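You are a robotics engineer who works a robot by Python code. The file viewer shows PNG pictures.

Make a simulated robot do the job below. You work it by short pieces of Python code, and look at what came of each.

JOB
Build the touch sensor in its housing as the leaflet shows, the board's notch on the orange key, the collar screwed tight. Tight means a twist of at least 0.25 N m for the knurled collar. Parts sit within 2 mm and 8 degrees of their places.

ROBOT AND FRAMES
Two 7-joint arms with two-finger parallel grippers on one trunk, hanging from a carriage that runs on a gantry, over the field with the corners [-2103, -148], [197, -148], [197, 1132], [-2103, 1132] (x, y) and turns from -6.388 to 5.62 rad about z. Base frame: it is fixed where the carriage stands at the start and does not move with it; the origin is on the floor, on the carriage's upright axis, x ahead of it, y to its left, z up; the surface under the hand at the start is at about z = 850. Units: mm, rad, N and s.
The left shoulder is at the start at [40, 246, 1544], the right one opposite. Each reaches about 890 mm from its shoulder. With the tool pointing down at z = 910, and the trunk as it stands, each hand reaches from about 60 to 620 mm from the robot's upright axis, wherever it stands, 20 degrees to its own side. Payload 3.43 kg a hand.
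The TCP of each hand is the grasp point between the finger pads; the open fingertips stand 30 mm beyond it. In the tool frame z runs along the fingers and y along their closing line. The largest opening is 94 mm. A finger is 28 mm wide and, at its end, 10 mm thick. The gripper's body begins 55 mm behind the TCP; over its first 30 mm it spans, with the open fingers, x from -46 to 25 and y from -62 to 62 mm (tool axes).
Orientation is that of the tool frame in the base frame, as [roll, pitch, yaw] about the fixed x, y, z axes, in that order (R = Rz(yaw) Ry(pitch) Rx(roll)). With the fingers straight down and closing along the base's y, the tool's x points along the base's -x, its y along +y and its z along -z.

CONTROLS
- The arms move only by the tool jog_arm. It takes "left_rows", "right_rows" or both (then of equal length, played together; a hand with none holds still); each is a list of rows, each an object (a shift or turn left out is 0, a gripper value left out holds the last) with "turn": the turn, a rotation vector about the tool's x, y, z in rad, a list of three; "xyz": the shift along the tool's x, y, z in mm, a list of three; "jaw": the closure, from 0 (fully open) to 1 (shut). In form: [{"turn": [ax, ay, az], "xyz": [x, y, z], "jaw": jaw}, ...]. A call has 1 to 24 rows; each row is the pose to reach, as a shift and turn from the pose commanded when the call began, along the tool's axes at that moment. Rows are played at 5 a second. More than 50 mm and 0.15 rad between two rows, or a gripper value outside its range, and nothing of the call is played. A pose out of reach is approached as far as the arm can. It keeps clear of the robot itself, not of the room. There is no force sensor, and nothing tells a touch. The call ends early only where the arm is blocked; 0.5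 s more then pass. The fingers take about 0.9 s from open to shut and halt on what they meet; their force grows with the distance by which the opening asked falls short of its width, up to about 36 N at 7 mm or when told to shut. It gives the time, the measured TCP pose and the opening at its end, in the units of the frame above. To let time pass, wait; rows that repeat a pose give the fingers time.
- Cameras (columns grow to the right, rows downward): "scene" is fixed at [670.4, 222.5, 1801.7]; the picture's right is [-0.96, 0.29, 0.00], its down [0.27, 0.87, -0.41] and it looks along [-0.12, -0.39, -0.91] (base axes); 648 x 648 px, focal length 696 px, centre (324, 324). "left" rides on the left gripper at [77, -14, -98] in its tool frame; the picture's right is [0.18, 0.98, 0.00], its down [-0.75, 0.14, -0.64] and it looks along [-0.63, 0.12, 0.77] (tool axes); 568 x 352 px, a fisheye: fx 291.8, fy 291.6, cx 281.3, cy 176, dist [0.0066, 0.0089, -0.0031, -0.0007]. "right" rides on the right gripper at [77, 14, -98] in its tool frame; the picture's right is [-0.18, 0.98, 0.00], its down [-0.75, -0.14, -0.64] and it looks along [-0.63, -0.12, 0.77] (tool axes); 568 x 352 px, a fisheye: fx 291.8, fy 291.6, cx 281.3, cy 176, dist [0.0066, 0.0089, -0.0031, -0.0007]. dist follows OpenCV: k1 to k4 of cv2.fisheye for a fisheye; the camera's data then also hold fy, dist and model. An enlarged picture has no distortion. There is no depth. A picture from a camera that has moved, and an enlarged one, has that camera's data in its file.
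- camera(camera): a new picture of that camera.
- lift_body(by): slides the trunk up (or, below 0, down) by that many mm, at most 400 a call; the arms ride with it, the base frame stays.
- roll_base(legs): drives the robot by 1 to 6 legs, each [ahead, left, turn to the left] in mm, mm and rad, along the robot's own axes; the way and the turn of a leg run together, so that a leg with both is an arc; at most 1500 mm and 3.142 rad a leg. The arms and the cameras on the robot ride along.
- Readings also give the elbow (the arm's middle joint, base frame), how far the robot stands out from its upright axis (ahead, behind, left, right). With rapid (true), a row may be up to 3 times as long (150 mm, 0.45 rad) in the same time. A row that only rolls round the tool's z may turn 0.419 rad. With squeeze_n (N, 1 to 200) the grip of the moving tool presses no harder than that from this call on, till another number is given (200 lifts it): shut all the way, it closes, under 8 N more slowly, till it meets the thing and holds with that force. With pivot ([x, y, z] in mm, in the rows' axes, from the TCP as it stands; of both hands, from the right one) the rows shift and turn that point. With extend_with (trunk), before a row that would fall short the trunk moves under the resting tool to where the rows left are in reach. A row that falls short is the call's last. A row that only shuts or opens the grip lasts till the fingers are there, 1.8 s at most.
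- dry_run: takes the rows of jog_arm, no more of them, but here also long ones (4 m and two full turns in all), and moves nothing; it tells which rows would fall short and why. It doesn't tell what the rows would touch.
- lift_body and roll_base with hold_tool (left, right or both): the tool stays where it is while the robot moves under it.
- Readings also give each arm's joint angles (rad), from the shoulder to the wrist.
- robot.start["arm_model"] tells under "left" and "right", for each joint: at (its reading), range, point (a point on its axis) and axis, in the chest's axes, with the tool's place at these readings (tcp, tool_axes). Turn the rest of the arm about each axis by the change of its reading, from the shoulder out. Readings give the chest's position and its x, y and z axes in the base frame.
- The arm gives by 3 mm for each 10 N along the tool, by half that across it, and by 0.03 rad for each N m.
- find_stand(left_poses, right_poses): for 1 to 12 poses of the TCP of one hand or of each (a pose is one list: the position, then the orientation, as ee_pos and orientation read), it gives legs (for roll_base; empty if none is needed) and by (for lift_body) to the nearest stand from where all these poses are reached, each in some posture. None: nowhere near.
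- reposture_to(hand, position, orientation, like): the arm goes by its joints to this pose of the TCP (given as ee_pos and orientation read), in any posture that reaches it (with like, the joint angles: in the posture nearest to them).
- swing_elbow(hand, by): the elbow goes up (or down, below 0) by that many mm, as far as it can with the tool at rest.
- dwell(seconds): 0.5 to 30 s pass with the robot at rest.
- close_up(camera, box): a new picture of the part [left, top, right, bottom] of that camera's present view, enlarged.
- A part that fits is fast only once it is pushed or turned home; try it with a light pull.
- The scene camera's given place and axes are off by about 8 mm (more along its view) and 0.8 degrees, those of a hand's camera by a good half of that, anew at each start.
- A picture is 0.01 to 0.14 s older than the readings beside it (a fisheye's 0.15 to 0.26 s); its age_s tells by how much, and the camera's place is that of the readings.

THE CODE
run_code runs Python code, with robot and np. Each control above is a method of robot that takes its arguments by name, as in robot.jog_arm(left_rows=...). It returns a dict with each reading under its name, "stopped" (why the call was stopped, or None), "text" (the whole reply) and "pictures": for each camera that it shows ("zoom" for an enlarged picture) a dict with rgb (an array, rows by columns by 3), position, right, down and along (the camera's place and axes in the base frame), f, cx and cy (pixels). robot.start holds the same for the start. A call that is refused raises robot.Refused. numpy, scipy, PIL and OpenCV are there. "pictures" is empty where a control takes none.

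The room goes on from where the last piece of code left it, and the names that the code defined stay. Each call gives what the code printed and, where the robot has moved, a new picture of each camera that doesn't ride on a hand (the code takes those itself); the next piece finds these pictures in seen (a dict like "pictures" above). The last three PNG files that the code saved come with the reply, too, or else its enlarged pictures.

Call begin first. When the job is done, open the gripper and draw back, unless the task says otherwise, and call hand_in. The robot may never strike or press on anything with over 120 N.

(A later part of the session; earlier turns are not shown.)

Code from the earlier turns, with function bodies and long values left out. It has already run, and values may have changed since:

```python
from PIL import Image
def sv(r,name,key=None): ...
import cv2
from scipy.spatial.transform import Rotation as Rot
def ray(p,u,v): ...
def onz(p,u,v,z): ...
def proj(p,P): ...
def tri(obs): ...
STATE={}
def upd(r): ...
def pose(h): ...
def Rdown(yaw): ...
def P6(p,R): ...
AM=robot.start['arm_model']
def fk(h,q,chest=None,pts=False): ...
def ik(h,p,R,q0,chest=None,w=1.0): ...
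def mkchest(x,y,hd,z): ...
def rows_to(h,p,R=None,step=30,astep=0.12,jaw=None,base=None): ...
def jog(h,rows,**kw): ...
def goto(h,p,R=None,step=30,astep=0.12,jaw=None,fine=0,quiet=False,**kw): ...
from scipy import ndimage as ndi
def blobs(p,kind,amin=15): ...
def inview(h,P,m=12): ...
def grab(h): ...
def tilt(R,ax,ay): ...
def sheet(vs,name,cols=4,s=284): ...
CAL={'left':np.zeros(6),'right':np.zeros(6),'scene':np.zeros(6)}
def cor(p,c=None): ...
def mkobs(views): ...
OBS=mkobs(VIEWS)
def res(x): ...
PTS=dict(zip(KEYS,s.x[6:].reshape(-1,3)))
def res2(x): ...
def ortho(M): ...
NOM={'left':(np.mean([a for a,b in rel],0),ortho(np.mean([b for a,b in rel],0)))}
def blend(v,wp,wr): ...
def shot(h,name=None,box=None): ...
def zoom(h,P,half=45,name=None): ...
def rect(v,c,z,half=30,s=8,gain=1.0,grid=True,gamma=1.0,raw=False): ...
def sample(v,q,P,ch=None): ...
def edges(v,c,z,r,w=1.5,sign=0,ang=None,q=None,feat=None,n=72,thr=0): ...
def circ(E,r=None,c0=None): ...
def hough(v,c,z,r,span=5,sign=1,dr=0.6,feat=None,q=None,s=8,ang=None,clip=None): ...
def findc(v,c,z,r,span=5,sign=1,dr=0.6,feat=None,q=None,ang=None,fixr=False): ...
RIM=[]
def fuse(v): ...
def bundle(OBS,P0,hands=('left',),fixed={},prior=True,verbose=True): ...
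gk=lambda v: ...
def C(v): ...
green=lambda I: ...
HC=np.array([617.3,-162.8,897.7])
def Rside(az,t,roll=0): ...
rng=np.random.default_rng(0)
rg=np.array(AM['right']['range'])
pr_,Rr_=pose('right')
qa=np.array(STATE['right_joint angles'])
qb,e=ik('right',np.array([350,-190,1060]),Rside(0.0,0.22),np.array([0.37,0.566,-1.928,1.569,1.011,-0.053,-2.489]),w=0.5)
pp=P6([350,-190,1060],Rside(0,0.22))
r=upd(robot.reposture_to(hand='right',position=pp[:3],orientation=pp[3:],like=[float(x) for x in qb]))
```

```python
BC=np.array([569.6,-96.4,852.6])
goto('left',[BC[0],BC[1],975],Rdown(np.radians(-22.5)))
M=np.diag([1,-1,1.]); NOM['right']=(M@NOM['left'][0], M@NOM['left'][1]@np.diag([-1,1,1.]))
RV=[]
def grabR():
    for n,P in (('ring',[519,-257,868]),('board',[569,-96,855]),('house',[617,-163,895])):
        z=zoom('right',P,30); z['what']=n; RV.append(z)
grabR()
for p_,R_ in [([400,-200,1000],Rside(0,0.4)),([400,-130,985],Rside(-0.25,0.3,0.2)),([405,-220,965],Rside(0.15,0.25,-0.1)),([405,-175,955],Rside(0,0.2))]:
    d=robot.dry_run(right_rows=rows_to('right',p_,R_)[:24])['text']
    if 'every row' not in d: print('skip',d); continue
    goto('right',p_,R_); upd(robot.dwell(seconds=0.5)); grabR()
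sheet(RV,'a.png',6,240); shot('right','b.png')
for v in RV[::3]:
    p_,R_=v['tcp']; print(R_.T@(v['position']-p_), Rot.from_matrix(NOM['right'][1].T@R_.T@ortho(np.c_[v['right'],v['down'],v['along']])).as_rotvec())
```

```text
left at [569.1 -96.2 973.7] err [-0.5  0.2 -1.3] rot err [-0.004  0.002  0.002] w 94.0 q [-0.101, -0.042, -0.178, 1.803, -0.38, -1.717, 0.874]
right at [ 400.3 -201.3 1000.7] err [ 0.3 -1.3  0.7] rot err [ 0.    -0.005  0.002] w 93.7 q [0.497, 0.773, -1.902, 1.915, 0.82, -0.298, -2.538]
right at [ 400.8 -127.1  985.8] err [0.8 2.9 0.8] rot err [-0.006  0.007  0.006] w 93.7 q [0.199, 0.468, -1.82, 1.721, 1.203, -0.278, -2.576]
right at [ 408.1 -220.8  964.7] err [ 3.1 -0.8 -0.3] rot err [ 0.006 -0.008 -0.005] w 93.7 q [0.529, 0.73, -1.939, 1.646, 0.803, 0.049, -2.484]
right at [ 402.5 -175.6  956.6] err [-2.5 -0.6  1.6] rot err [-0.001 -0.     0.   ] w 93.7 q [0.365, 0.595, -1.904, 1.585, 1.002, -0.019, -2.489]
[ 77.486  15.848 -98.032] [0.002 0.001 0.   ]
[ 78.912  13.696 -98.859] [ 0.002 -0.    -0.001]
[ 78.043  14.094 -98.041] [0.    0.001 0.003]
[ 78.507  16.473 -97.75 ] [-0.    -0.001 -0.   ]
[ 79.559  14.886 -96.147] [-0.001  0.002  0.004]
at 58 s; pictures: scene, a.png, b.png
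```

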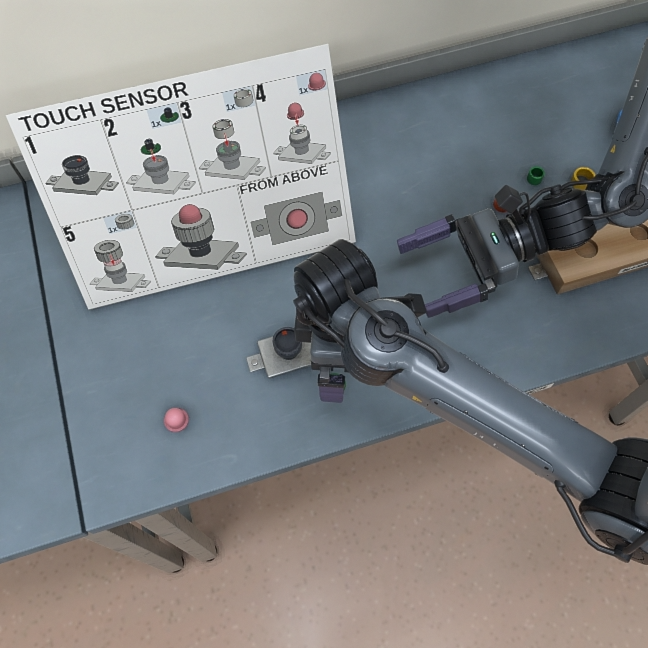

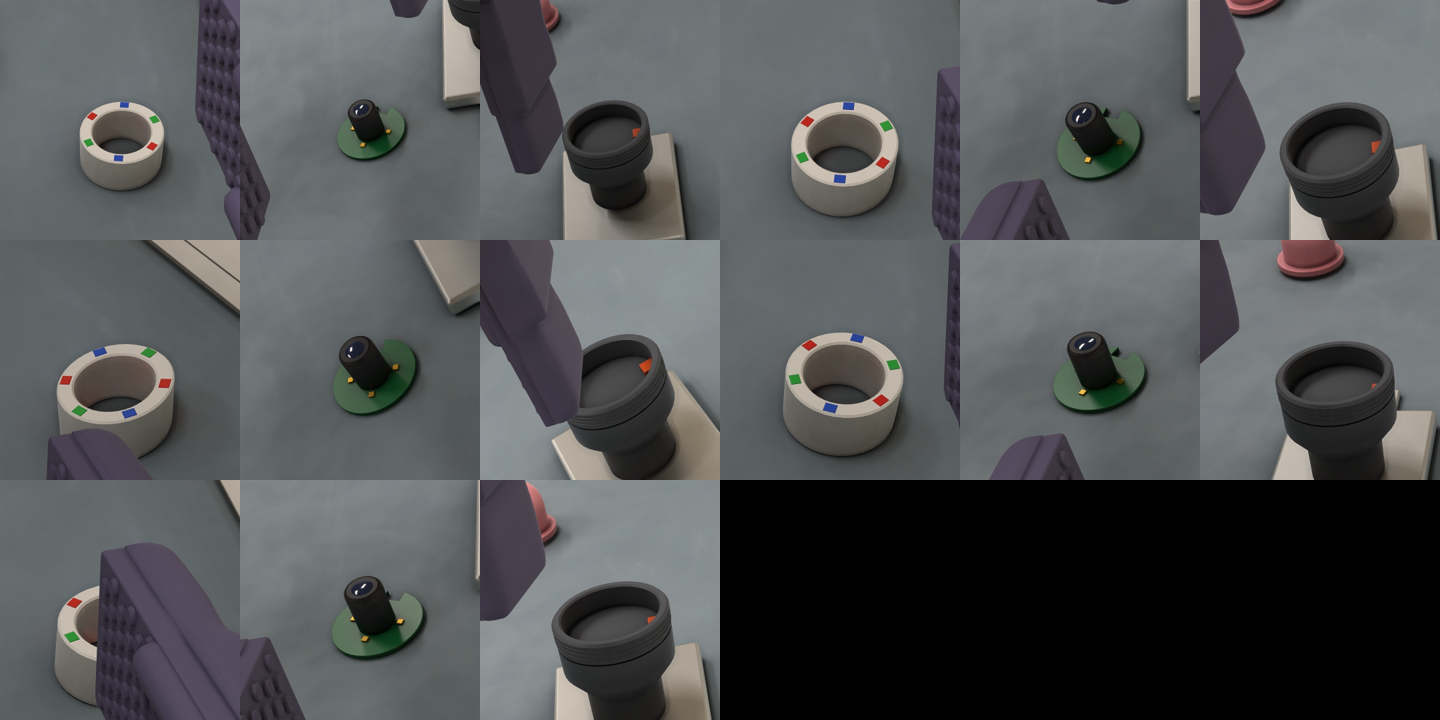

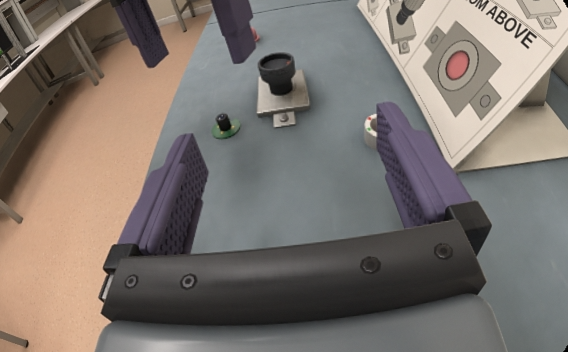

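```python
rel=[(v['tcp'][1].T@(v['position']-v['tcp'][0]),v['tcp'][1].T@ortho(np.c_[v['right'],v['down'],v['along']])) for v in RV]
NOM['right']=(np.mean([a for a,b in rel],0),ortho(np.mean([b for a,b in rel],0)))
def blobs2(p,kind,amin=15):
    a=p['rgb'].astype(float); R,G,B=a[...,0],a[...,1],a[...,2]
    if kind=='r': m=(R>2.1*G)&(R>2.1*B)&(R>70)
    if kind=='g': m=(G>1.35*R)&(G>1.5*B)&(G>70)
    if kind=='b': m=(B>1.45*R)&(B>1.4*G)&(B>80)
    if kind=='y': m=(R>2.2*B)&(G>1.6*B)&(R>1.1*G)&(R>70)&(G>0.55*R)
    l,n=ndi.label(m); out=[]
    for i in range(1,n+1):
        ys,xs=np.nonzero(l==i)
        if len(xs)>=amin: out.append((xs.mean(),ys.mean(),len(xs)))
    return out
RO=[]
for v in RV:
    if v['what']=='ring':
        bl={k:blobs2(v,k,60) for k in 'rgb'}; print({k:[b[2] for b in bl[k]] for k in bl})
        if not all(len(bl[k])==2 for k in 'rgb'): continue
        pts=[(k,b,onz(v,b[0],b[1],868)) for k in 'rgb' for b in bl[k]]
        c=np.mean([x[2] for x in pts],0)
        for k,b,X in pts:
            a=np.degrees(np.arctan2(*(X-c)[1::-1])); RO.append((v,('led',int(round((a+135)/60))%6),b[0],b[1]))
cal,_,s=bundle(RO,PTS,hands=('right',),fixed=PTS); CAL.update(cal)
for v in RV:
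    if v['what']=='board':
        for b in blobs2(v,'y',60):
            X=onz(C(v),b[0],b[1],853.2); d=[np.linalg.norm(X-PTS[('pad',j)]) for j in range(3)]; print(X,b[2],min(d))
    if v['what']=='house':
        print(findc(v,HC,897.7,17.35,span=6,dr=0.3))
```

```text
{'r': [236, 264], 'g': [268, 272], 'b': [243, 275]}
{'r': [422, 473], 'g': [475, 469], 'b': [431, 481]}
{'r': [422, 483], 'g': [485, 495], 'b': [441, 516]}
{'r': [462, 549], 'g': [525, 524], 'b': [478, 561]}
{'r': [461], 'g': [535], 'b': []}
right [-3.156 -2.019 -2.243] [ 0.124  0.051 -0.367] sd [0.967 0.954 0.757] [0.175 0.187 0.114]
obs rms 0.015259608119424287
pose rms [0.095 0.38  0.048 1.667 0.394 0.372]
[ 567.685 -104.639  853.2  ] 90 0.8482924630736179
[561.329 -92.294 853.2  ] 92 0.620944192598582
(array([ 618.158, -162.266,   17.4  ]), np.float64(0.03573436971334232), 67)
[558.698 -93.332 853.2  ] 154 2.27434169470708
(array([ 614.711, -163.059,   17.289]), np.float64(0.027410420321201556), 68)
[ 567.729 -104.774  853.2  ] 146 0.7836312753275152
[573.397 -86.951 853.2  ] 129 0.5380327247605744
[561.39  -92.363 853.2  ] 144 0.6214504367400365
(array([ 618.267, -162.675,   17.364]), np.float64(0.060225762085881485), 57)
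[561.983 -92.723 853.2  ] 145 1.0910159323302941
(array([ 618.751, -162.745,   17.367]), np.float64(0.06114710234685106), 68)
[ 566.609 -105.235  853.2  ] 149 0.5274339800594516
[560.391 -92.856 853.2  ] 149 0.5158752395849445
(array([ 617.035, -162.796,   17.316]), np.float64(0.05425465746645486), 65)
at 58 s; pictures: none, as the robot has not moved
```

```python
for v in RV:
    if v['what']=='board':
        for b in blobs2(v,'y',80):
            X=onz(C(v),b[0],b[1],853.2); d=[np.linalg.norm(X-PTS[('pad',j)]) for j in range(3)]; RO.append((v,('pad',int(np.argmin(d))),b[0],b[1]))
    if v['what']=='house':
        x,e,n=findc(v,HC,897.7,17.35,span=6,dr=0.3); RO.append((v,('rim',0),*proj(C(v),[x[0],x[1],897.7])[0]))
ALL=OBS+RIM+RO
cal,P,s=bundle(ALL,PTS,hands=('left','right')); CAL.update(cal); PTS.update(P)
GC=dict(zip(sorted({gk(v) for v,_,_,_ in ALL}),s.x[12+30:].reshape(-1,6)))
HC=PTS[('rim',0)].copy(); BC=np.r_[(PTS[('pad',1)]+PTS[('pad',2)])[:2]/2,PTS[('pad',0)][2]-0.5]; print(HC,BC)
def grip(h,w=None,jaw=None,n=1,**kw):
    j=float(np.clip(1-w/94.,0,1)) if jaw is None else jaw
    r=jog(h,[dict(jaw=j)]*n,**kw); print('width',STATE[h+'_width']); return r
grip('left',30)
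goto('left',[BC[0],BC[1],915],Rdown(np.radians(-22.5))); upd(robot.dwell(seconds=0.5))
shot('left','a.png'); zl=zoom('left',BC+[0,0,22],60,'b.png'); zr=zoom('right',BC+[0,0,22],35,'c.png')
```

```text
left [-2.085 -3.801  2.55 ] [-0.13  -0.012  0.319] sd [0.373 0.5   0.793] [0.058 0.116 0.13 ]
right [-3.041 -2.282 -2.577] [ 0.085  0.028 -0.316] sd [0.862 0.842 1.136] [0.121 0.127 0.143]
('led', 0) [ 508.576 -267.507  869.658] [0.37  0.397 0.789]
('led', 1) [ 522.73  -271.45   869.674] [0.355 0.394 0.789]
('led', 2) [ 533.244 -261.167  869.659] [0.318 0.358 0.788]
('led', 3) [ 529.577 -246.933  869.649] [0.292 0.321 0.787]
('led', 4) [ 515.417 -242.979  869.656] [0.309 0.325 0.787]
('led', 5) [ 504.918 -253.265  869.663] [0.349 0.363 0.787]
('pad', 0) [560.937 -92.625 853.225] [0.293 0.308 0.825]
('pad', 1) [573.104 -87.15  853.013] [0.312 0.321 0.833]
('pad', 2) [ 567.178 -105.139  853.235] [0.264 0.271 0.823]
('rim', 0) [ 617.378 -162.83   897.826] [0.236 0.205 0.768]
obs rms 0.03195286825705585
pose rms [0.218 0.475 0.289 1.136 0.724 0.385]
[ 617.378 -162.83   897.826] [570.141 -96.144 852.725]
width 29.6
left at [569.8 -98.7 916.7] err [-0.341 -2.556  1.7  ] rot err [ 0.006 -0.     0.003] w 29.6 q [-0.07, 0.026, -0.244, 1.63, -0.349, -1.56, 0.92]
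at 61 s; pictures: scene, a.png, b.png, c.png
```

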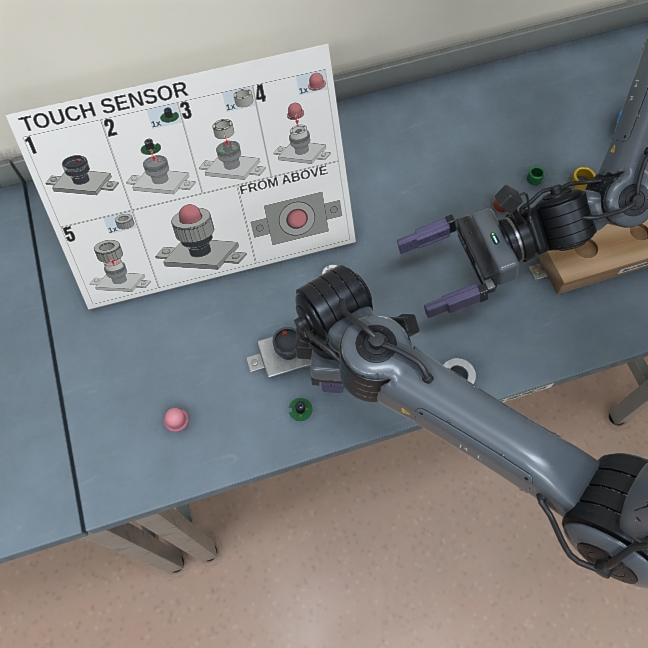

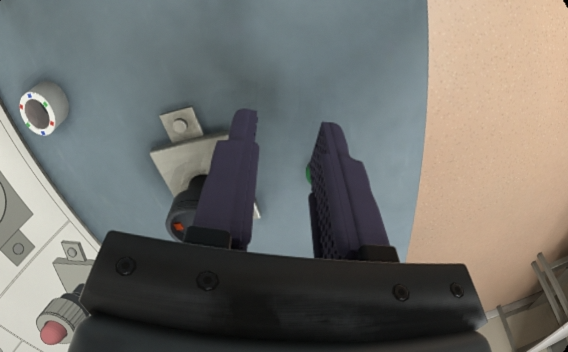

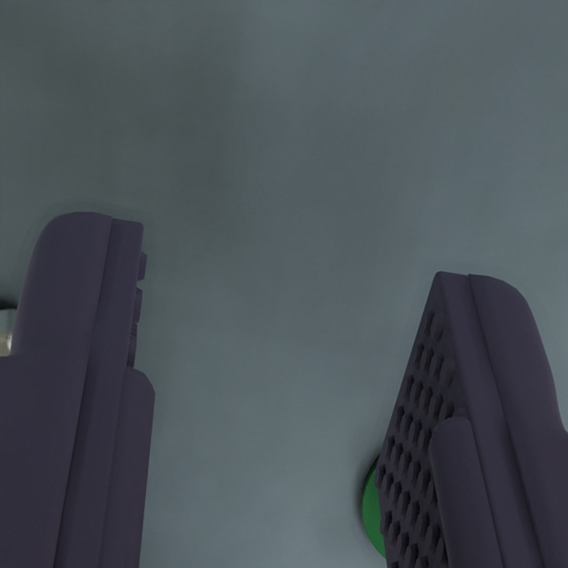

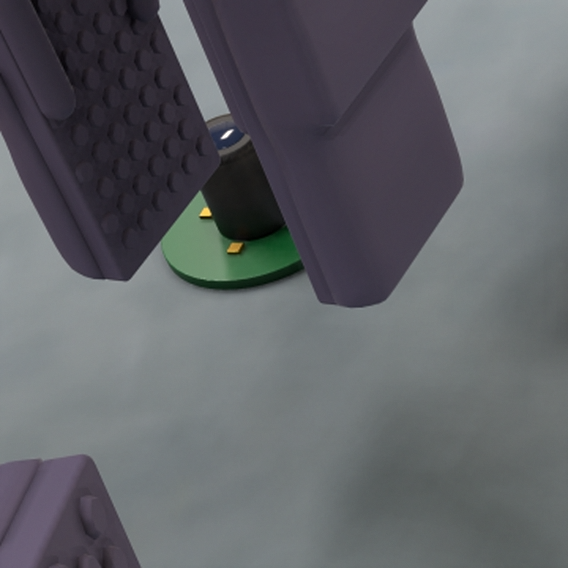

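```python
X,e=tri([(C(zl),143,222),(C(zr),320,303)]); print(X,e, zl['tcp'][1].T@(X-zl['tcp'][0]))
X,e=tri([(C(zl),437,272),(C(zr),125,280)]); print(X,e, zl['tcp'][1].T@(X-zl['tcp'][0]))
print(onz(C(zr),235,248,853.2),onz(C(zr),205,213,853.2))
print(onz(seen['scene'],300,409,853),onz(seen['scene'],334,385,853))
print(proj(C(zr),BC),proj(C(zl),BC))
shot('scene','a.png',[260,340,380,460]); shot('right','b.png')
```

```text
[ 550.584 -106.827  888.176] [np.float64(0.3159501612761609), np.float64(0.3159501612760894)] [ 14.386 -15.365  28.337]
[562.562 -77.839 888.578] [np.float64(0.417069703350553), np.float64(0.4170697033504817)] [14.379 16.002 28.143]
[616.487 -73.011 853.2  ] [627.952 -66.189 853.2  ]
[616.094 -68.885 853.   ] [559.28  -88.885 853.   ]
[[344.352 414.16 ]] [[276.013 210.24 ]]
at 61 s; pictures: a.png, b.png
```

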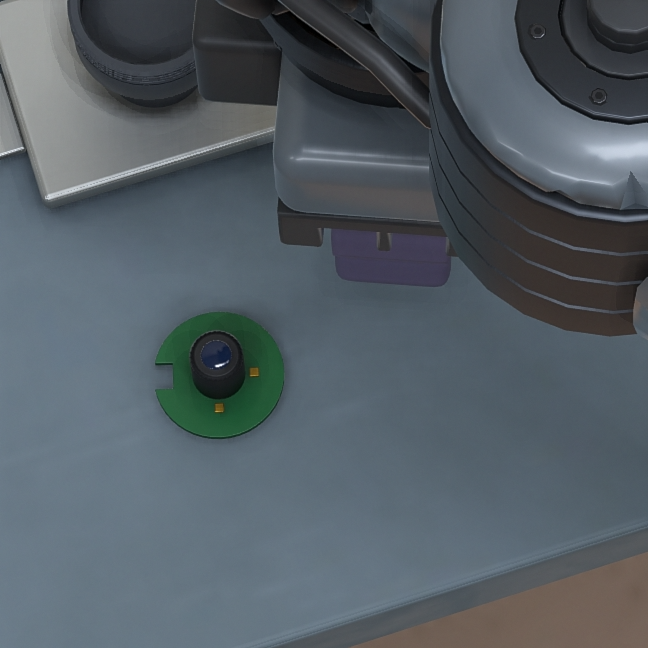

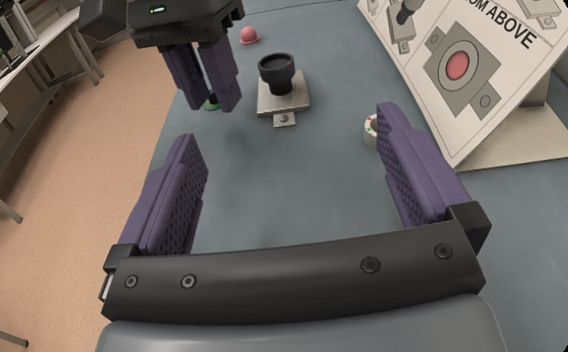

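```python
BC=np.array([626.,-76,852.7])
goto('left',[600,-85,935],Rdown(np.radians(-20)),step=20)
goto('left',[BC[0],BC[1],925],Rdown(np.radians(-20)),step=15); upd(robot.dwell(seconds=0.5))
zl=zoom('left',BC+[0,0,8],40,'a.png'); zr=zoom('right',BC+[0,0,8],30,'b.png')
print(findc(zl,BC,852.7,17,sign=-1,feat=green,span=6,dr=.3))
for z in (zl,zr): print([(onz(C(z),b[0],b[1],853.2),b[2]) for b in blobs2(z,'y',60)])
Image.fromarray(rect(zl,BC,852.7,30,10,1.5)).save('c.png')
```

```text
left at [600.8 -82.6 935.4] err [0.8 2.4 0.4] rot err [-0.003  0.004  0.002] w 29.6 q [-0.068, -0.01, -0.119, 1.672, -0.368, -1.607, 0.852]
left at [627.7 -75.1 923.7] err [ 1.7  0.9 -1.3] rot err [-0.001  0.004  0.002] w 29.6 q [-0.031, -0.003, -0.061, 1.606, -0.379, -1.576, 0.806]
(array([626.328, -75.863,  16.927]), np.float64(0.027690783679833686), 63)
[(array([617.529, -73.391, 853.2  ]), 626), (array([624.949, -85.036, 853.2  ]), 593), (array([628.963, -66.964, 853.2  ]), 556)]
[(array([624.049, -84.69 , 853.2  ]), 91), (array([616.813, -72.895, 853.2  ]), 100)]
at 63 s; pictures: scene, a.png, b.png, c.png
```

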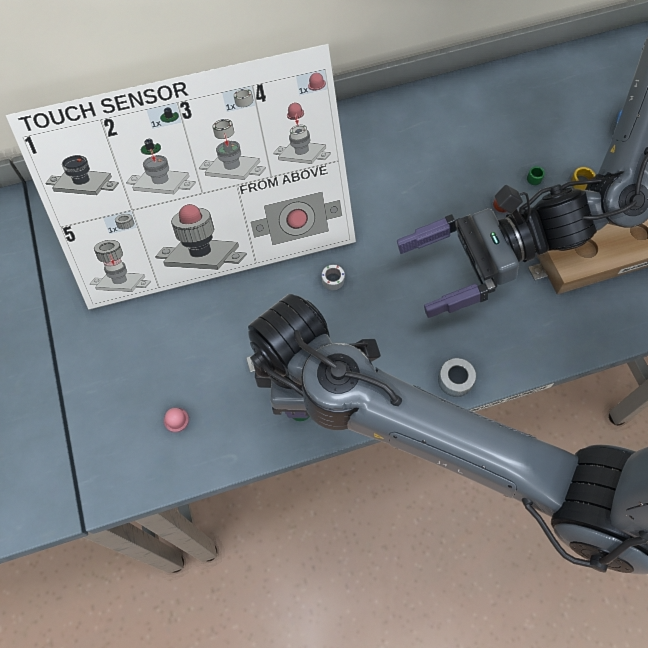

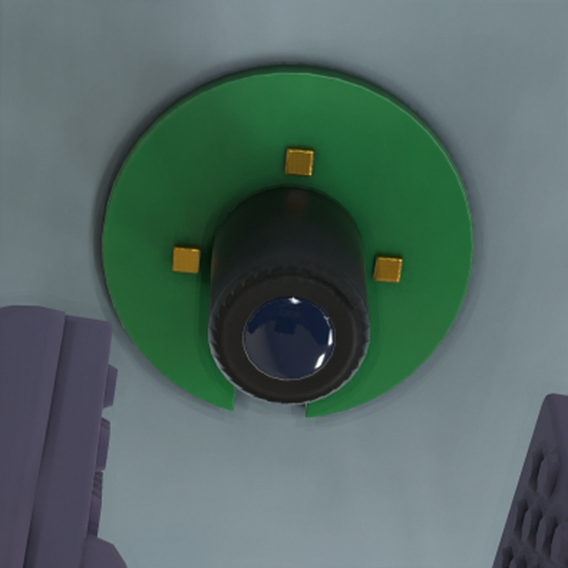

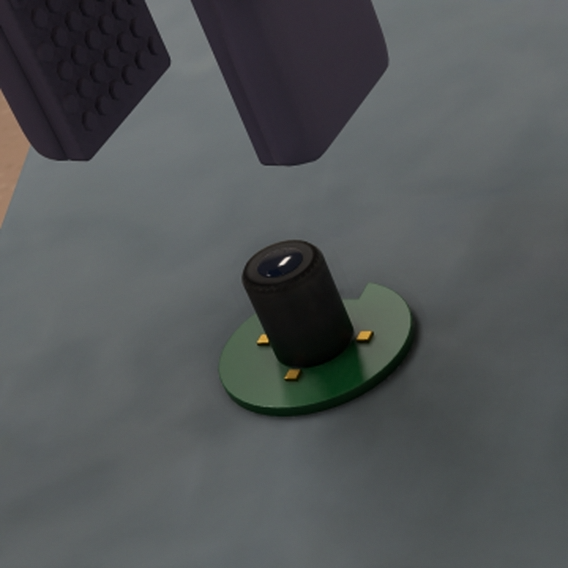

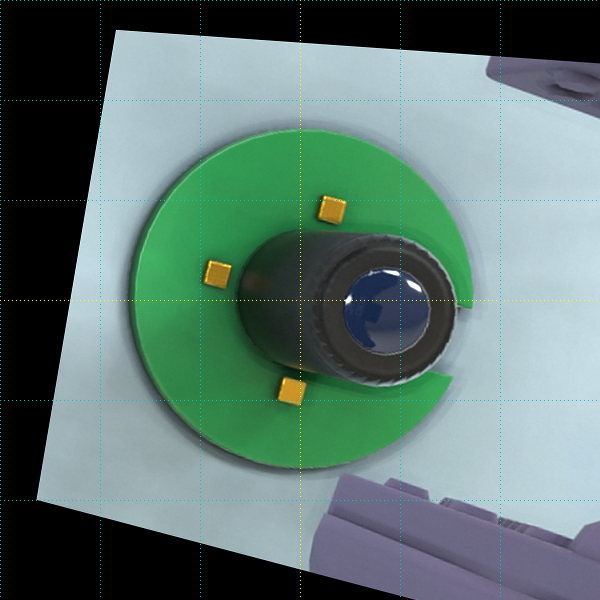

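```python
def camtool(h):
    t,Rn=NOM[h]; c=CAL[h]; return t+Rn@c[:3], Rn@Rot.from_rotvec(c[3:]).as_matrix()
def toolpose(v,q=None):
    q=q or C(v); t,Rn=camtool(v['hand']); Rc=np.c_[q['right'],q['down'],q['along']]; R=Rc@Rn.T
    return q['position']-R@t,R
def rel(h,d=(0,0,0),rv=(0,0,0),step=10,astep=0.1,jaw=None,hold=0,**kw):
    # shift d and turn rv given in base axes, from the commanded pose
    R=pose(h)[1]; d=R.T@np.array(d,float); rv=R.T@np.array(rv,float)
    n=int(max(1,np.ceil(np.linalg.norm(d)/step),np.ceil(np.linalg.norm(rv)/astep)))
    rows=[dict(xyz=(d*i/n).tolist(),turn=(rv*i/n).tolist()) for i in range(1,n+1)]
    rows+= [dict(rows[-1]) for _ in range(hold)]
    if jaw is not None:
        for r in rows: r['jaw']=jaw
    r=jog(h,rows,**kw); a,B=pose(h); print(h,'now',a,'tilt',B[:2,2]*1000,'yaw',round(yaw(B),2),'w',STATE[h+'_width']); return r
def yaw(R): return float(np.degrees(np.arctan2(-R[1,0],-R[0,0])))
def settle(t=0.5): upd(robot.dwell(seconds=t))
BC=np.array([626.33,-75.86,852.7])
tp,tR=toolpose(zl); print(tp,yaw(tR),tR[:,2])
rv=Rot.from_matrix(Rdown(np.radians(-15.5))@tR.T).as_rotvec()
rel('left',np.r_[BC[:2],903]-tp,rv,step=6); settle()
zl=zoom('left',BC+[0,0,8],45,'a.png'); zr=zoom('right',BC+[0,0,8],30,'b.png')
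x,e,n=findc(zl,BC,852.7,16.95,sign=-1,feat=green,span=4,dr=.3); tp,tR=toolpose(zl); print(x,e,n,tp,yaw(tR),tR[:,2])
```

```text
[627.657 -75.374 923.969] -19.935509326990868 [-0.003 -0.002 -1.   ]
left now [626.3 -76.8 903.7] tilt [5.518 1.129] yaw -15.85 w 29.6
[626.311 -75.661  17.006] 0.03460385535190724 52 [626.378 -76.293 903.672] -15.911206346200327 [ 0.004  0.001 -1.   ]
at 64 s; pictures: scene, a.png, b.png
```

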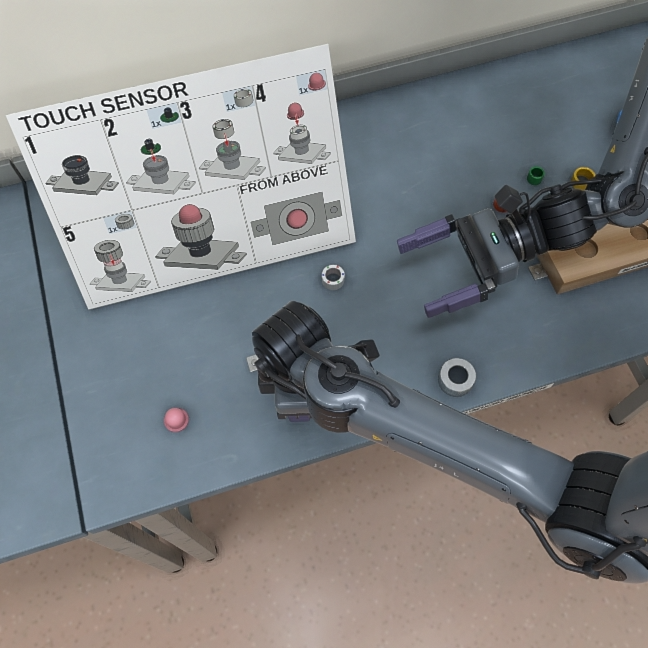

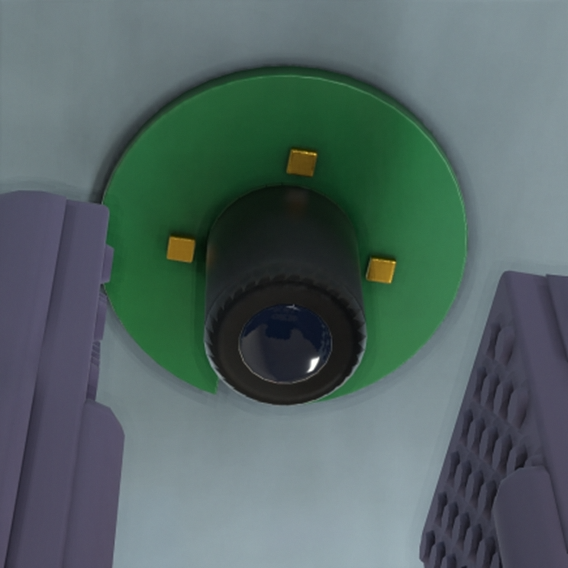

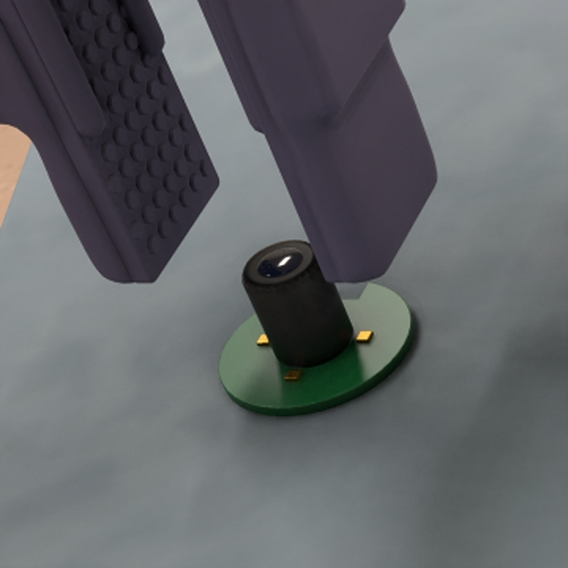

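```python
rel('left',[-0.1,0.5,890.2-903.7],[0,0.003,0.005],step=4); settle()
zl=zoom('left',BC+[0,0,8],45); zr=zoom('right',BC+[0,0,8],30)
x,e,n=findc(zl,BC,852.7,16.95,sign=-1,feat=green,span=4,dr=.3); tp,tR=toolpose(zl); print(x,e,n,tp,yaw(tR),tR[:,2])
vs=[zl,zr]
if np.linalg.norm(x[:2]-tp[:2])<2 and n>25:
    grip('left',jaw=1.0,n=3,squeeze_n=18); settle()
    zl=zoom('left',BC+[0,0,8],45); zr=zoom('right',BC+[0,0,8],30); vs+=[zl,zr]
    print(findc(zl,BC,852.7,16.95,sign=-1,feat=green,span=4,dr=.3),toolpose(zl)[0]); BG=(zl,zr)
sheet(vs,'a.png',2,568)
```

```text
left now [624.9 -75.9 889.9] tilt [6.475 0.895] yaw -15.5 w 29.6
[626.511 -75.89   17.327] 0.09557251675441236 50 [625.244 -75.672 889.794] -15.47445141074046 [ 0.005  0.001 -1.   ]
width 12.7
(array([626.238, -76.236,  17.114]), np.float64(0.09620838165000123), 39) [625.319 -75.674 889.794]
at 68 s; pictures: scene, a.png
```

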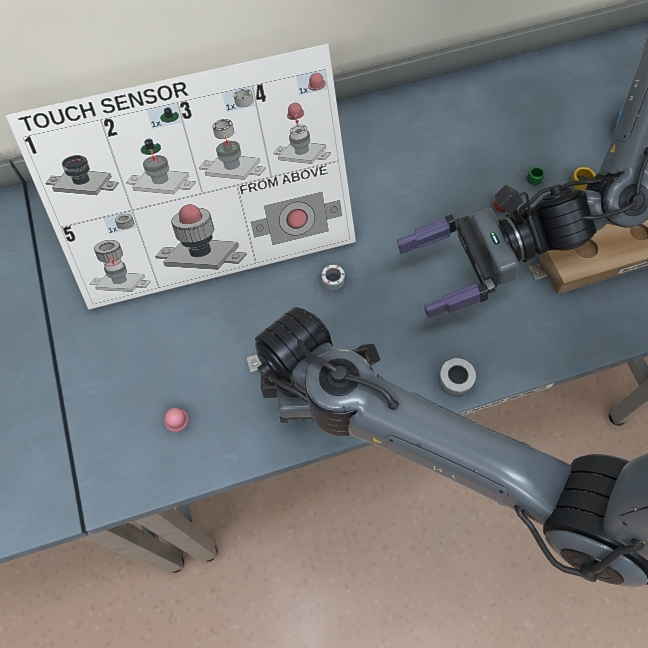

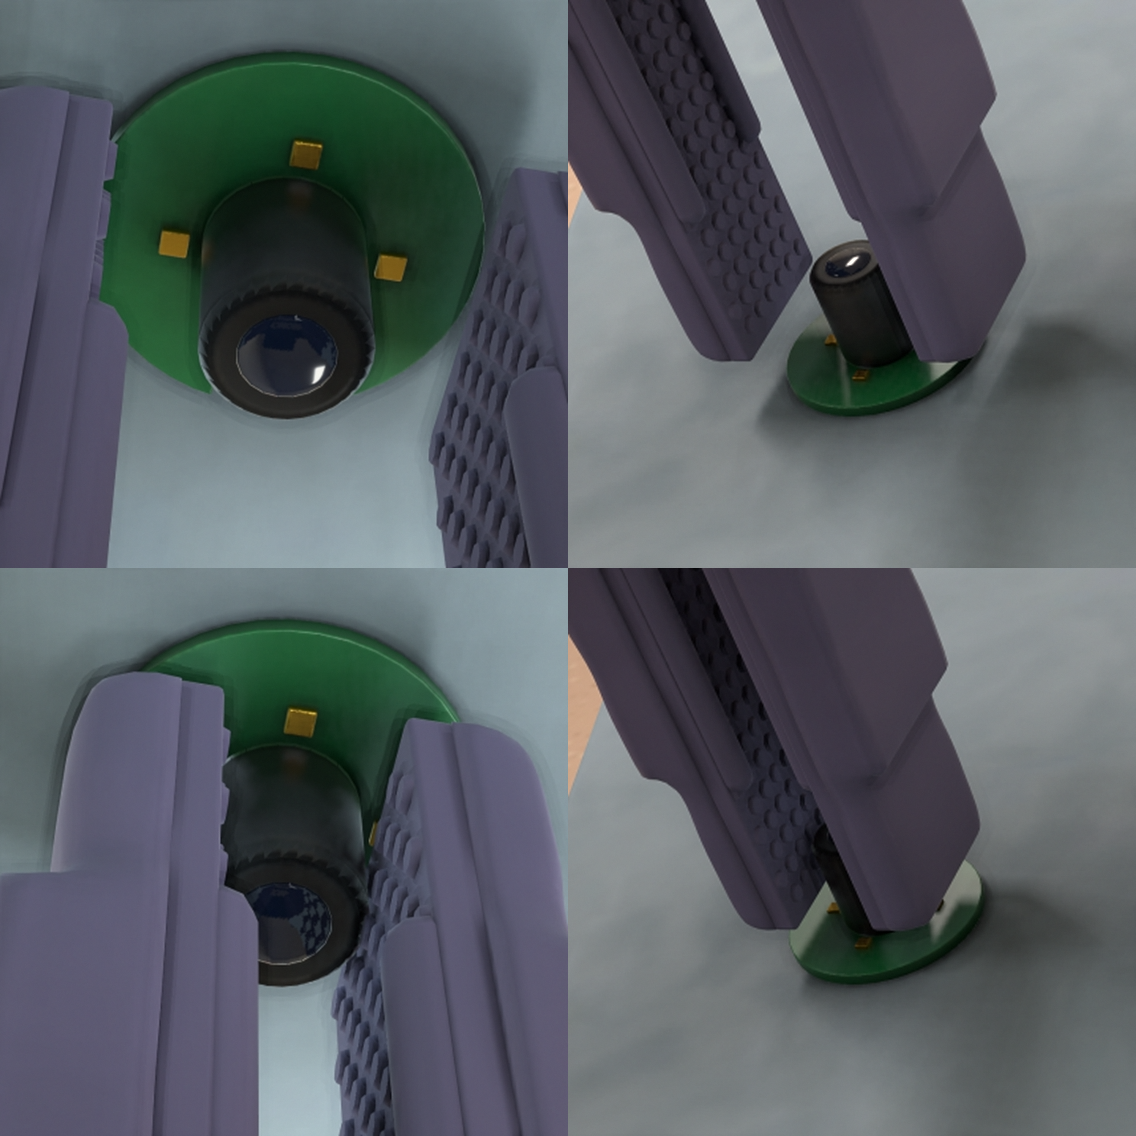

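```python
zl,zr=BG; tp,tR=toolpose(zl)
pad0=[onz(C(zl),b[0],b[1],853.2) for b in blobs2(zl,'y',300)]; print(pad0)
a0=np.radians(164.5); cB=pad0[0]-9.15*np.array([np.cos(a0),np.sin(a0),0]); print(cB)
B_tool=tR.T@(np.r_[cB[:2],852.7]-tp); print(B_tool)
rel('left',[0,0,10],step=4); rel('left',[0,0,55],step=15); settle()
v1=shot('left',None,[int(u) for u in (240,55,330,145)])
goto('left',[HC[0],HC[1],952],Rdown(np.radians(-90)),step=12,astep=0.1); settle()
v2=shot('left',None,[int(u) for u in (240,55,330,145)])
zl=zoom('left',HC,55); zr=zoom('right',HC+[0,0,5],30)
sheet([v1,v2,zl,zr],'a.png',2,568)
print(blobs2(v1,'y',200),blobs2(v2,'y',200))
```

```text
[array([618.138, -73.748, 853.2  ])]
[626.955 -76.193 853.2  ]
[-1.531 -0.149 37.102]
left now [624.6 -75.  898.8] tilt [6.475 0.895] yaw -15.5 w 12.7
left now [624.9 -76.8 955.4] tilt [6.475 0.895] yaw -15.5 w 12.7
left at [ 619.9 -161.4  950.8] err [ 2.522  1.43  -1.2  ] rot err [-0.001  0.008 -0.002] w 12.7 q [0.215, -0.07, -0.094, 1.379, -0.915, -1.623, 0.164]
[] []
at 74 s; pictures: scene, a.png
```

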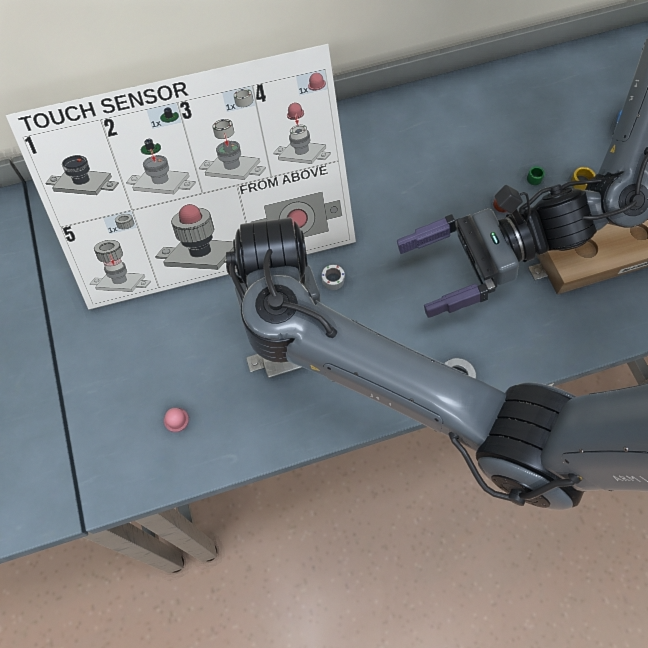

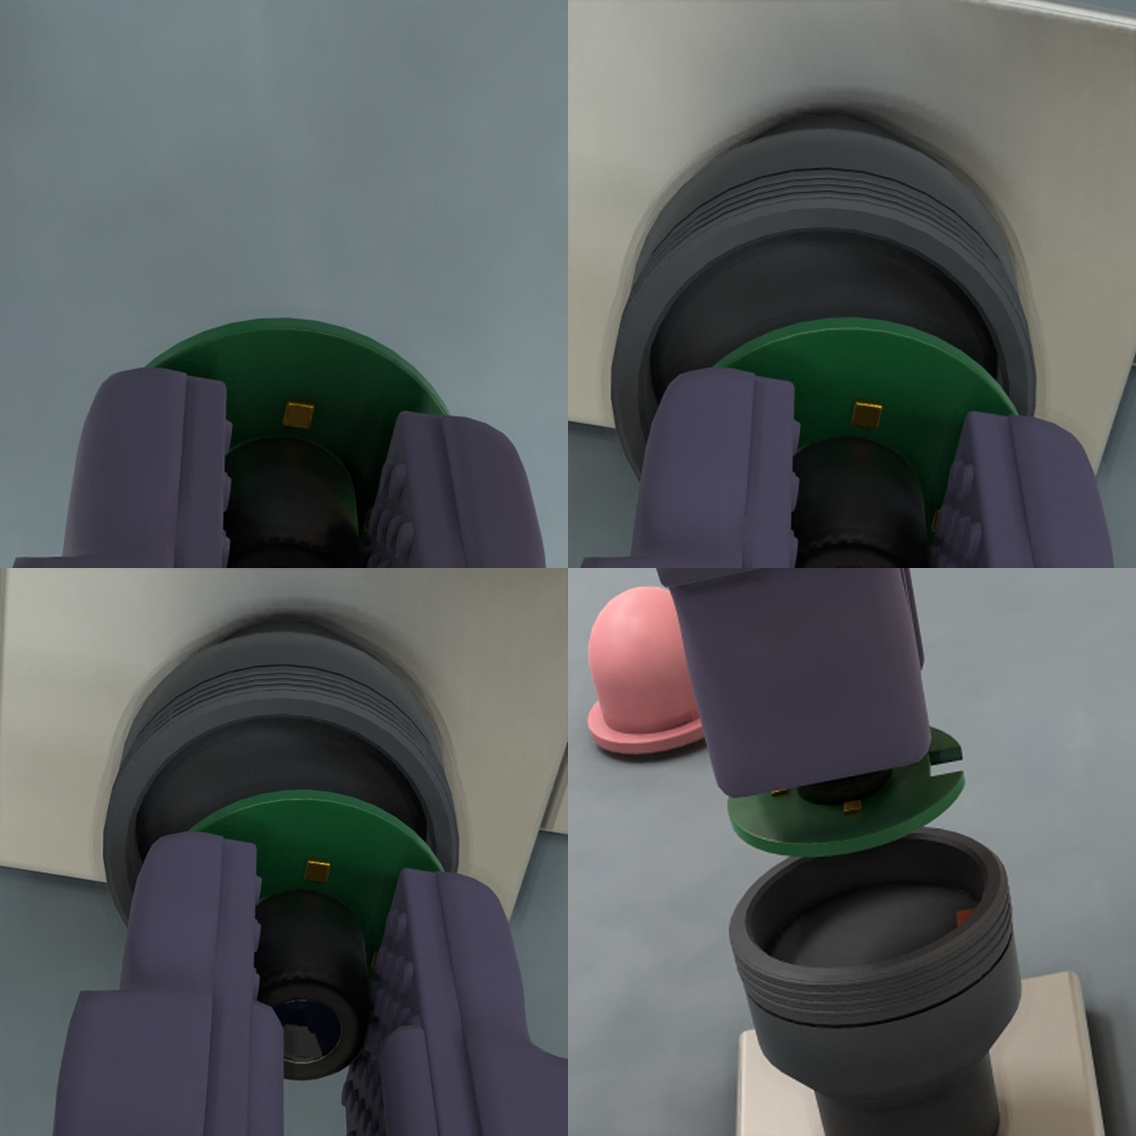

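```python
def arc(a,b,n=50): return np.radians(np.linspace(a,b,n))
def anchor(v,ang=None,z=None,r=17.35,sign=1,span=3):
    z=z or HC[2]; x,e,n=findc(v,HC,z,r,span=span,dr=0.0,sign=sign,ang=ang,fixr=True); q=C(v)
    q['position']=q['position']+np.r_[HC[:2]-x[:2],0]; print(' anchor',v['hand'],(x[:2]-HC[:2]),round(e,3),n); return q
def overlay(v,q,circles,gain=1.5,sc=1):
    im=np.clip(v['rgb']*float(gain),0,255).astype(np.uint8)
    if sc!=1: im=cv2.resize(im,None,fx=sc,fy=sc,interpolation=cv2.INTER_CUBIC)
    for c,r,col in circles:
        a=np.linspace(0,2*np.pi,90,endpoint=False); uv=(proj(q,np.c_[c[0]+r*np.cos(a),c[1]+r*np.sin(a),np.full(90,c[2])])+.5)*sc-.5
        for u,w in uv: cv2.circle(im,(int(round(u*16)),int(round(w*16))),12,col,-1,cv2.LINE_AA,4)
    return im
def meas_board(name='a.png'):
    zl=zoom('left',HC,55); zr=zoom('right',HC+[0,0,5],30)
    ql=anchor(zl,arc(15,165)); qr=anchor(zr,arc(100,270))
    tp,tR=toolpose(zl,ql); B=tp+tR@B_tool; zb=B[2]-1.6
    xl,e1,n1=findc(zl,B,zb,16.95,span=2.5,dr=0,sign=-1,feat=green,q=ql,ang=arc(45,135),fixr=True)
    xr,e2,n2=findc(zr,B,zb,16.95,span=3,dr=0,sign=-1,feat=green,q=qr,ang=arc(100,250),fixr=True)
    X,e=tri([(ql,*proj(ql,[xl[0],xl[1],zb])[0]),(qr,*proj(qr,[xr[0],xr[1],zb])[0])])
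    print('pred',B-HC-[0,0,1.6],'L',xl[:2]-HC[:2],n1,'R',xr[:2]-HC[:2],n2,'tri bottom',X-HC,np.round(e,2))
    cs=[(HC,17.35,(255,0,0)),(X,16.95,(255,255,0))]
    sheet([overlay(zl,ql,cs),overlay(zr,qr,cs)],name,2,568); return X-HC,zl,zr,ql,qr
d,zl,zr,ql,qr=meas_board()
Image.fromarray(rect({**qr,'rgb':zr['rgb']},HC,HC[2]+d[2]+1.6,25,12,1.8,raw=True)).save('b.png')
```

```text
anchor left [-0.728  1.077] 0.055 42
 anchor right [-0.382 -0.277] 0.117 44
pred [ 2.729 -0.953 14.572] L [ 2.76  -0.717] 50 R [ 3.276 -0.299] 35 tri bottom [ 2.687 -0.418 14.912] [0.09 0.09]
at 74 s; pictures: a.png, b.png
```

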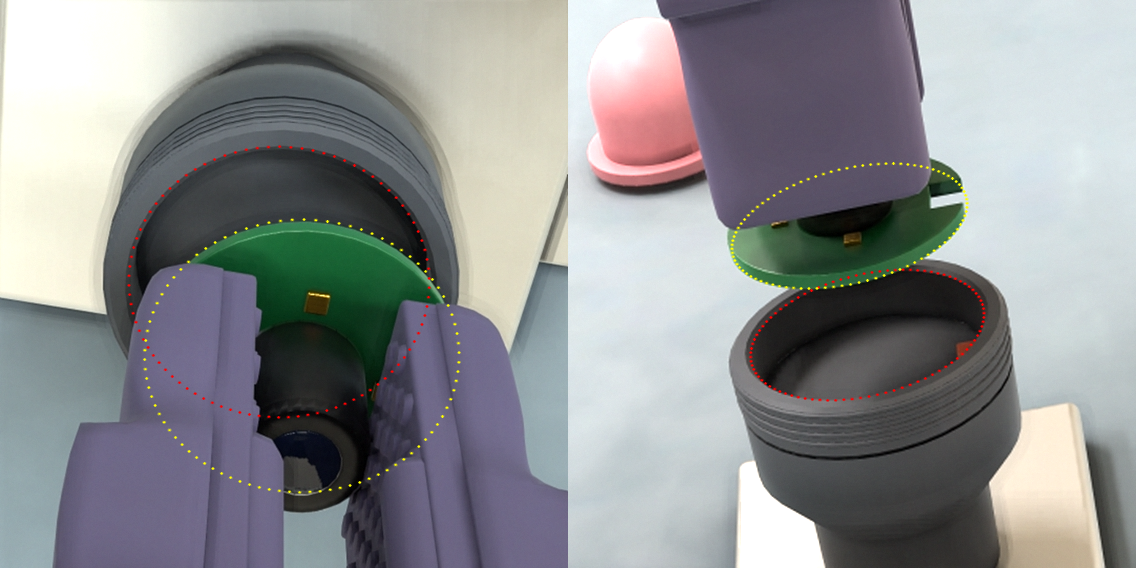

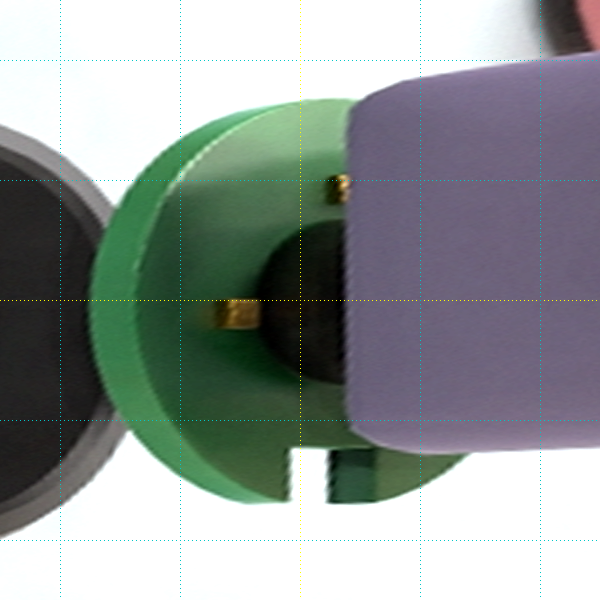

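```python
rel('left',[-d[0],-d[1],3.5-d[2]],[0,-0.003,0],step=4); settle()
d,zl,zr,ql,qr=meas_board()
```

```text
left now [ 616.6 -162.   940.9] tilt [-7.593  0.998] yaw -89.99 w 12.7
 anchor left [ 0.569 -0.654] 0.067 37
 anchor right [-0.308 -0.157] 0.114 33
pred [-1.558  0.355  4.592] L [-1.557  0.662] 50 R [-4.084 -0.353] 41 tri bottom [-1.401 -0.145  3.193] [0.02 0.02]
at 76 s; pictures: scene, a.png
```

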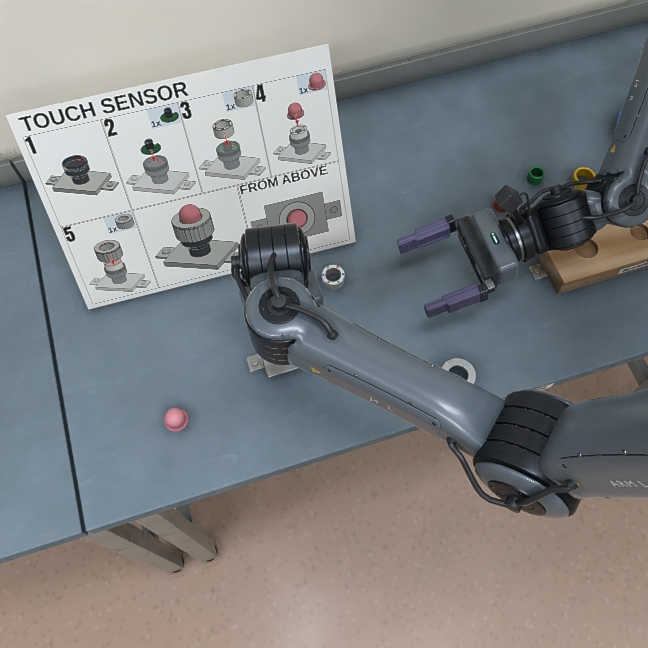

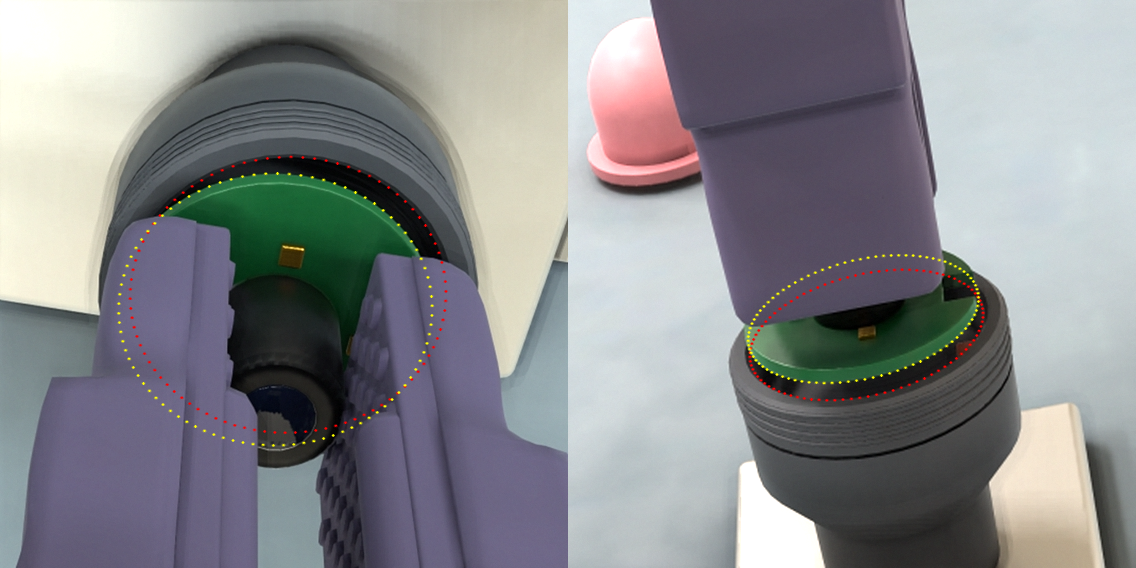

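```python
for k in range(4):
    if max(abs(d[0]),abs(d[1]))<0.2 and d[2]<2.2: break
    rel('left',[-d[0]*0.8,-d[1]*0.8,min(0,1.6-d[2])],step=2); settle()
    d,zl,zr,ql,qr=meas_board()
```

```text
left now [ 617.7 -160.   939.1] tilt [-7.593  0.998] yaw -89.99 w 12.7
 anchor left [0.032 0.778] 0.05 32
 anchor right [-0.365 -0.074] 0.085 38
pred [-0.161  0.473  2.607] L [-0.149  0.786] 50 R [-1.081  0.433] 43 tri bottom [-0.096  0.504  2.098] [0.02 0.02]
left now [ 617.4 -161.8  937.9] tilt [-7.593  0.998] yaw -89.99 w 12.7
 anchor left [ 0.142 -0.009] 0.032 33
 anchor right [-0.336 -0.126] 0.116 35
pred [-0.366 -0.546  1.45 ] L [-0.328 -0.239] 50 R [-0.98  -0.463] 44 tri bottom [-0.295 -0.424  1.101] [0.02 0.02]
left now [ 617.4 -161.6  937.9] tilt [-7.593  0.998] yaw -89.99 w 12.7
 anchor left [ 0.177 -0.032] 0.041 38
 anchor right [-0.337 -0.046] 0.091 34
pred [-0.507 -0.521  1.424] L [-0.456 -0.218] 50 R [-1.171 -0.656] 42 tri bottom [-0.381 -0.548  0.967] [0.05 0.05]
left now [ 618.3 -161.1  938.4] tilt [-7.593  0.998] yaw -89.99 w 12.7
 anchor left [0.171 0.203] 0.192 28
 anchor right [-0.304 -0.023] 0.099 39
pred [0.465 0.082 1.978] L [0.469 0.387] 50 R [-0.848 -0.054] 45 tri bottom [0.532 0.024 1.279] [0.05 0.05]
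at 80 s; pictures: scene, a.png
```

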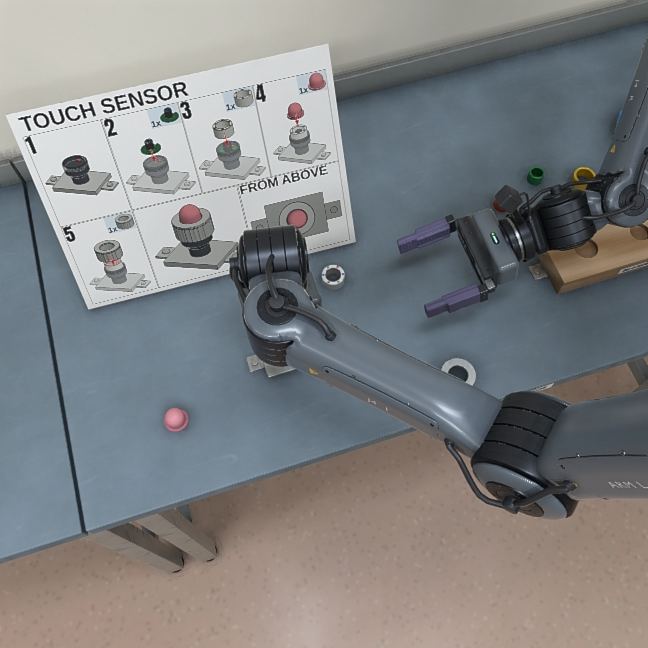

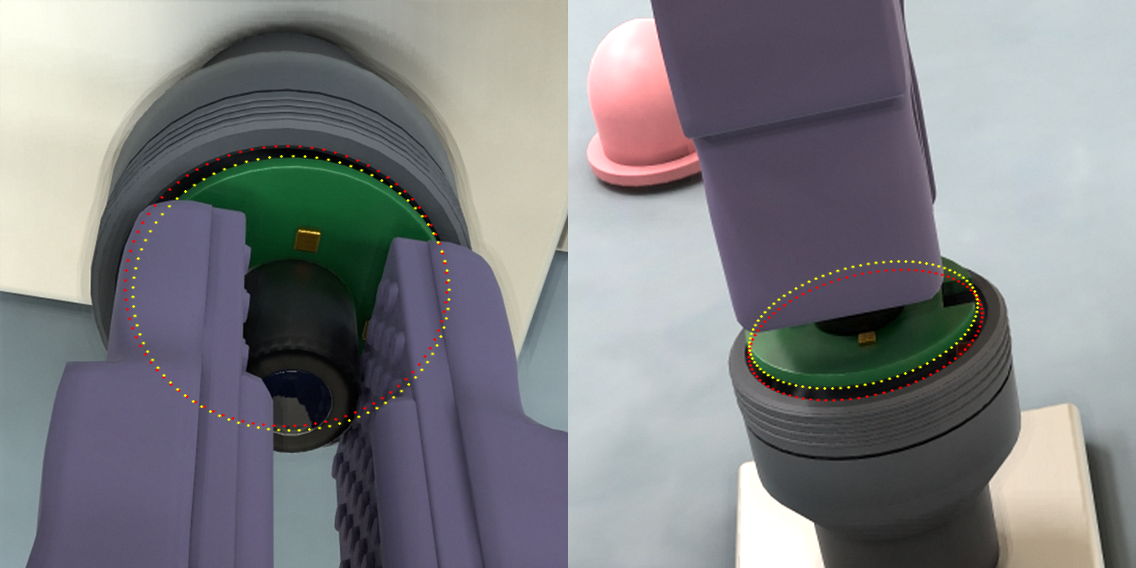

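```python
def meas_board(name='a.png'):
    zl=zoom('left',HC,55); zr=zoom('right',HC+[0,0,5],30)
    ql=anchor(zl,arc(42,135)); qr=QR
    tp,tR=toolpose(zl,ql); B=tp+tR@B_tool; zb=B[2]-1.6
    xl,e1,n1=findc(zl,B,zb,16.95,span=2.5,dr=0,sign=-1,feat=green,q=ql,ang=arc(45,135),fixr=True)
    xr,e2,n2=findc(zr,B,zb,16.95,span=3,dr=0,sign=-1,feat=green,q=qr,ang=arc(100,250),fixr=True)
    X,e=tri([(ql,*proj(ql,[xl[0],xl[1],zb])[0]),(qr,*proj(qr,[xr[0],xr[1],zb])[0])])
    print('pred',B-HC-[0,0,1.6],'L',xl[:2]-HC[:2],n1,'R',xr[:2]-HC[:2],n2,'tri bottom',X-HC,np.round(e,2))
    cs=[(HC,17.35,(255,0,0)),(X,16.95,(255,255,0))]
    sheet([overlay(zl,ql,cs),overlay(zr,qr,cs),overlay(zl,ql,[]),overlay(zr,qr,[])],name,2,568); return X-HC,zl,zr,ql,qr
QR=qr; print(QR['cx'],QR['cy'])
rel('left',[-0.25,0,-2.6],step=1); settle()
d,zl,zr,ql,qr=meas_board(); print(zr['cx'],zr['cy'])
```

```text
342.5 1213.4
left now [ 619.6 -162.2  937.5] tilt [-5.593  0.004] yaw -90.05 w 12.7
 anchor left [ 1.482 -0.43 ] 0.162 32
pred [ 0.363 -0.048  1.09 ] L [0.435 0.3  ] 50 R [-1.418 -0.157] 40 tri bottom [ 0.497 -0.105  0.16 ] [0.14 0.14]
342.5 1213.4
at 81 s; pictures: scene, a.png
```

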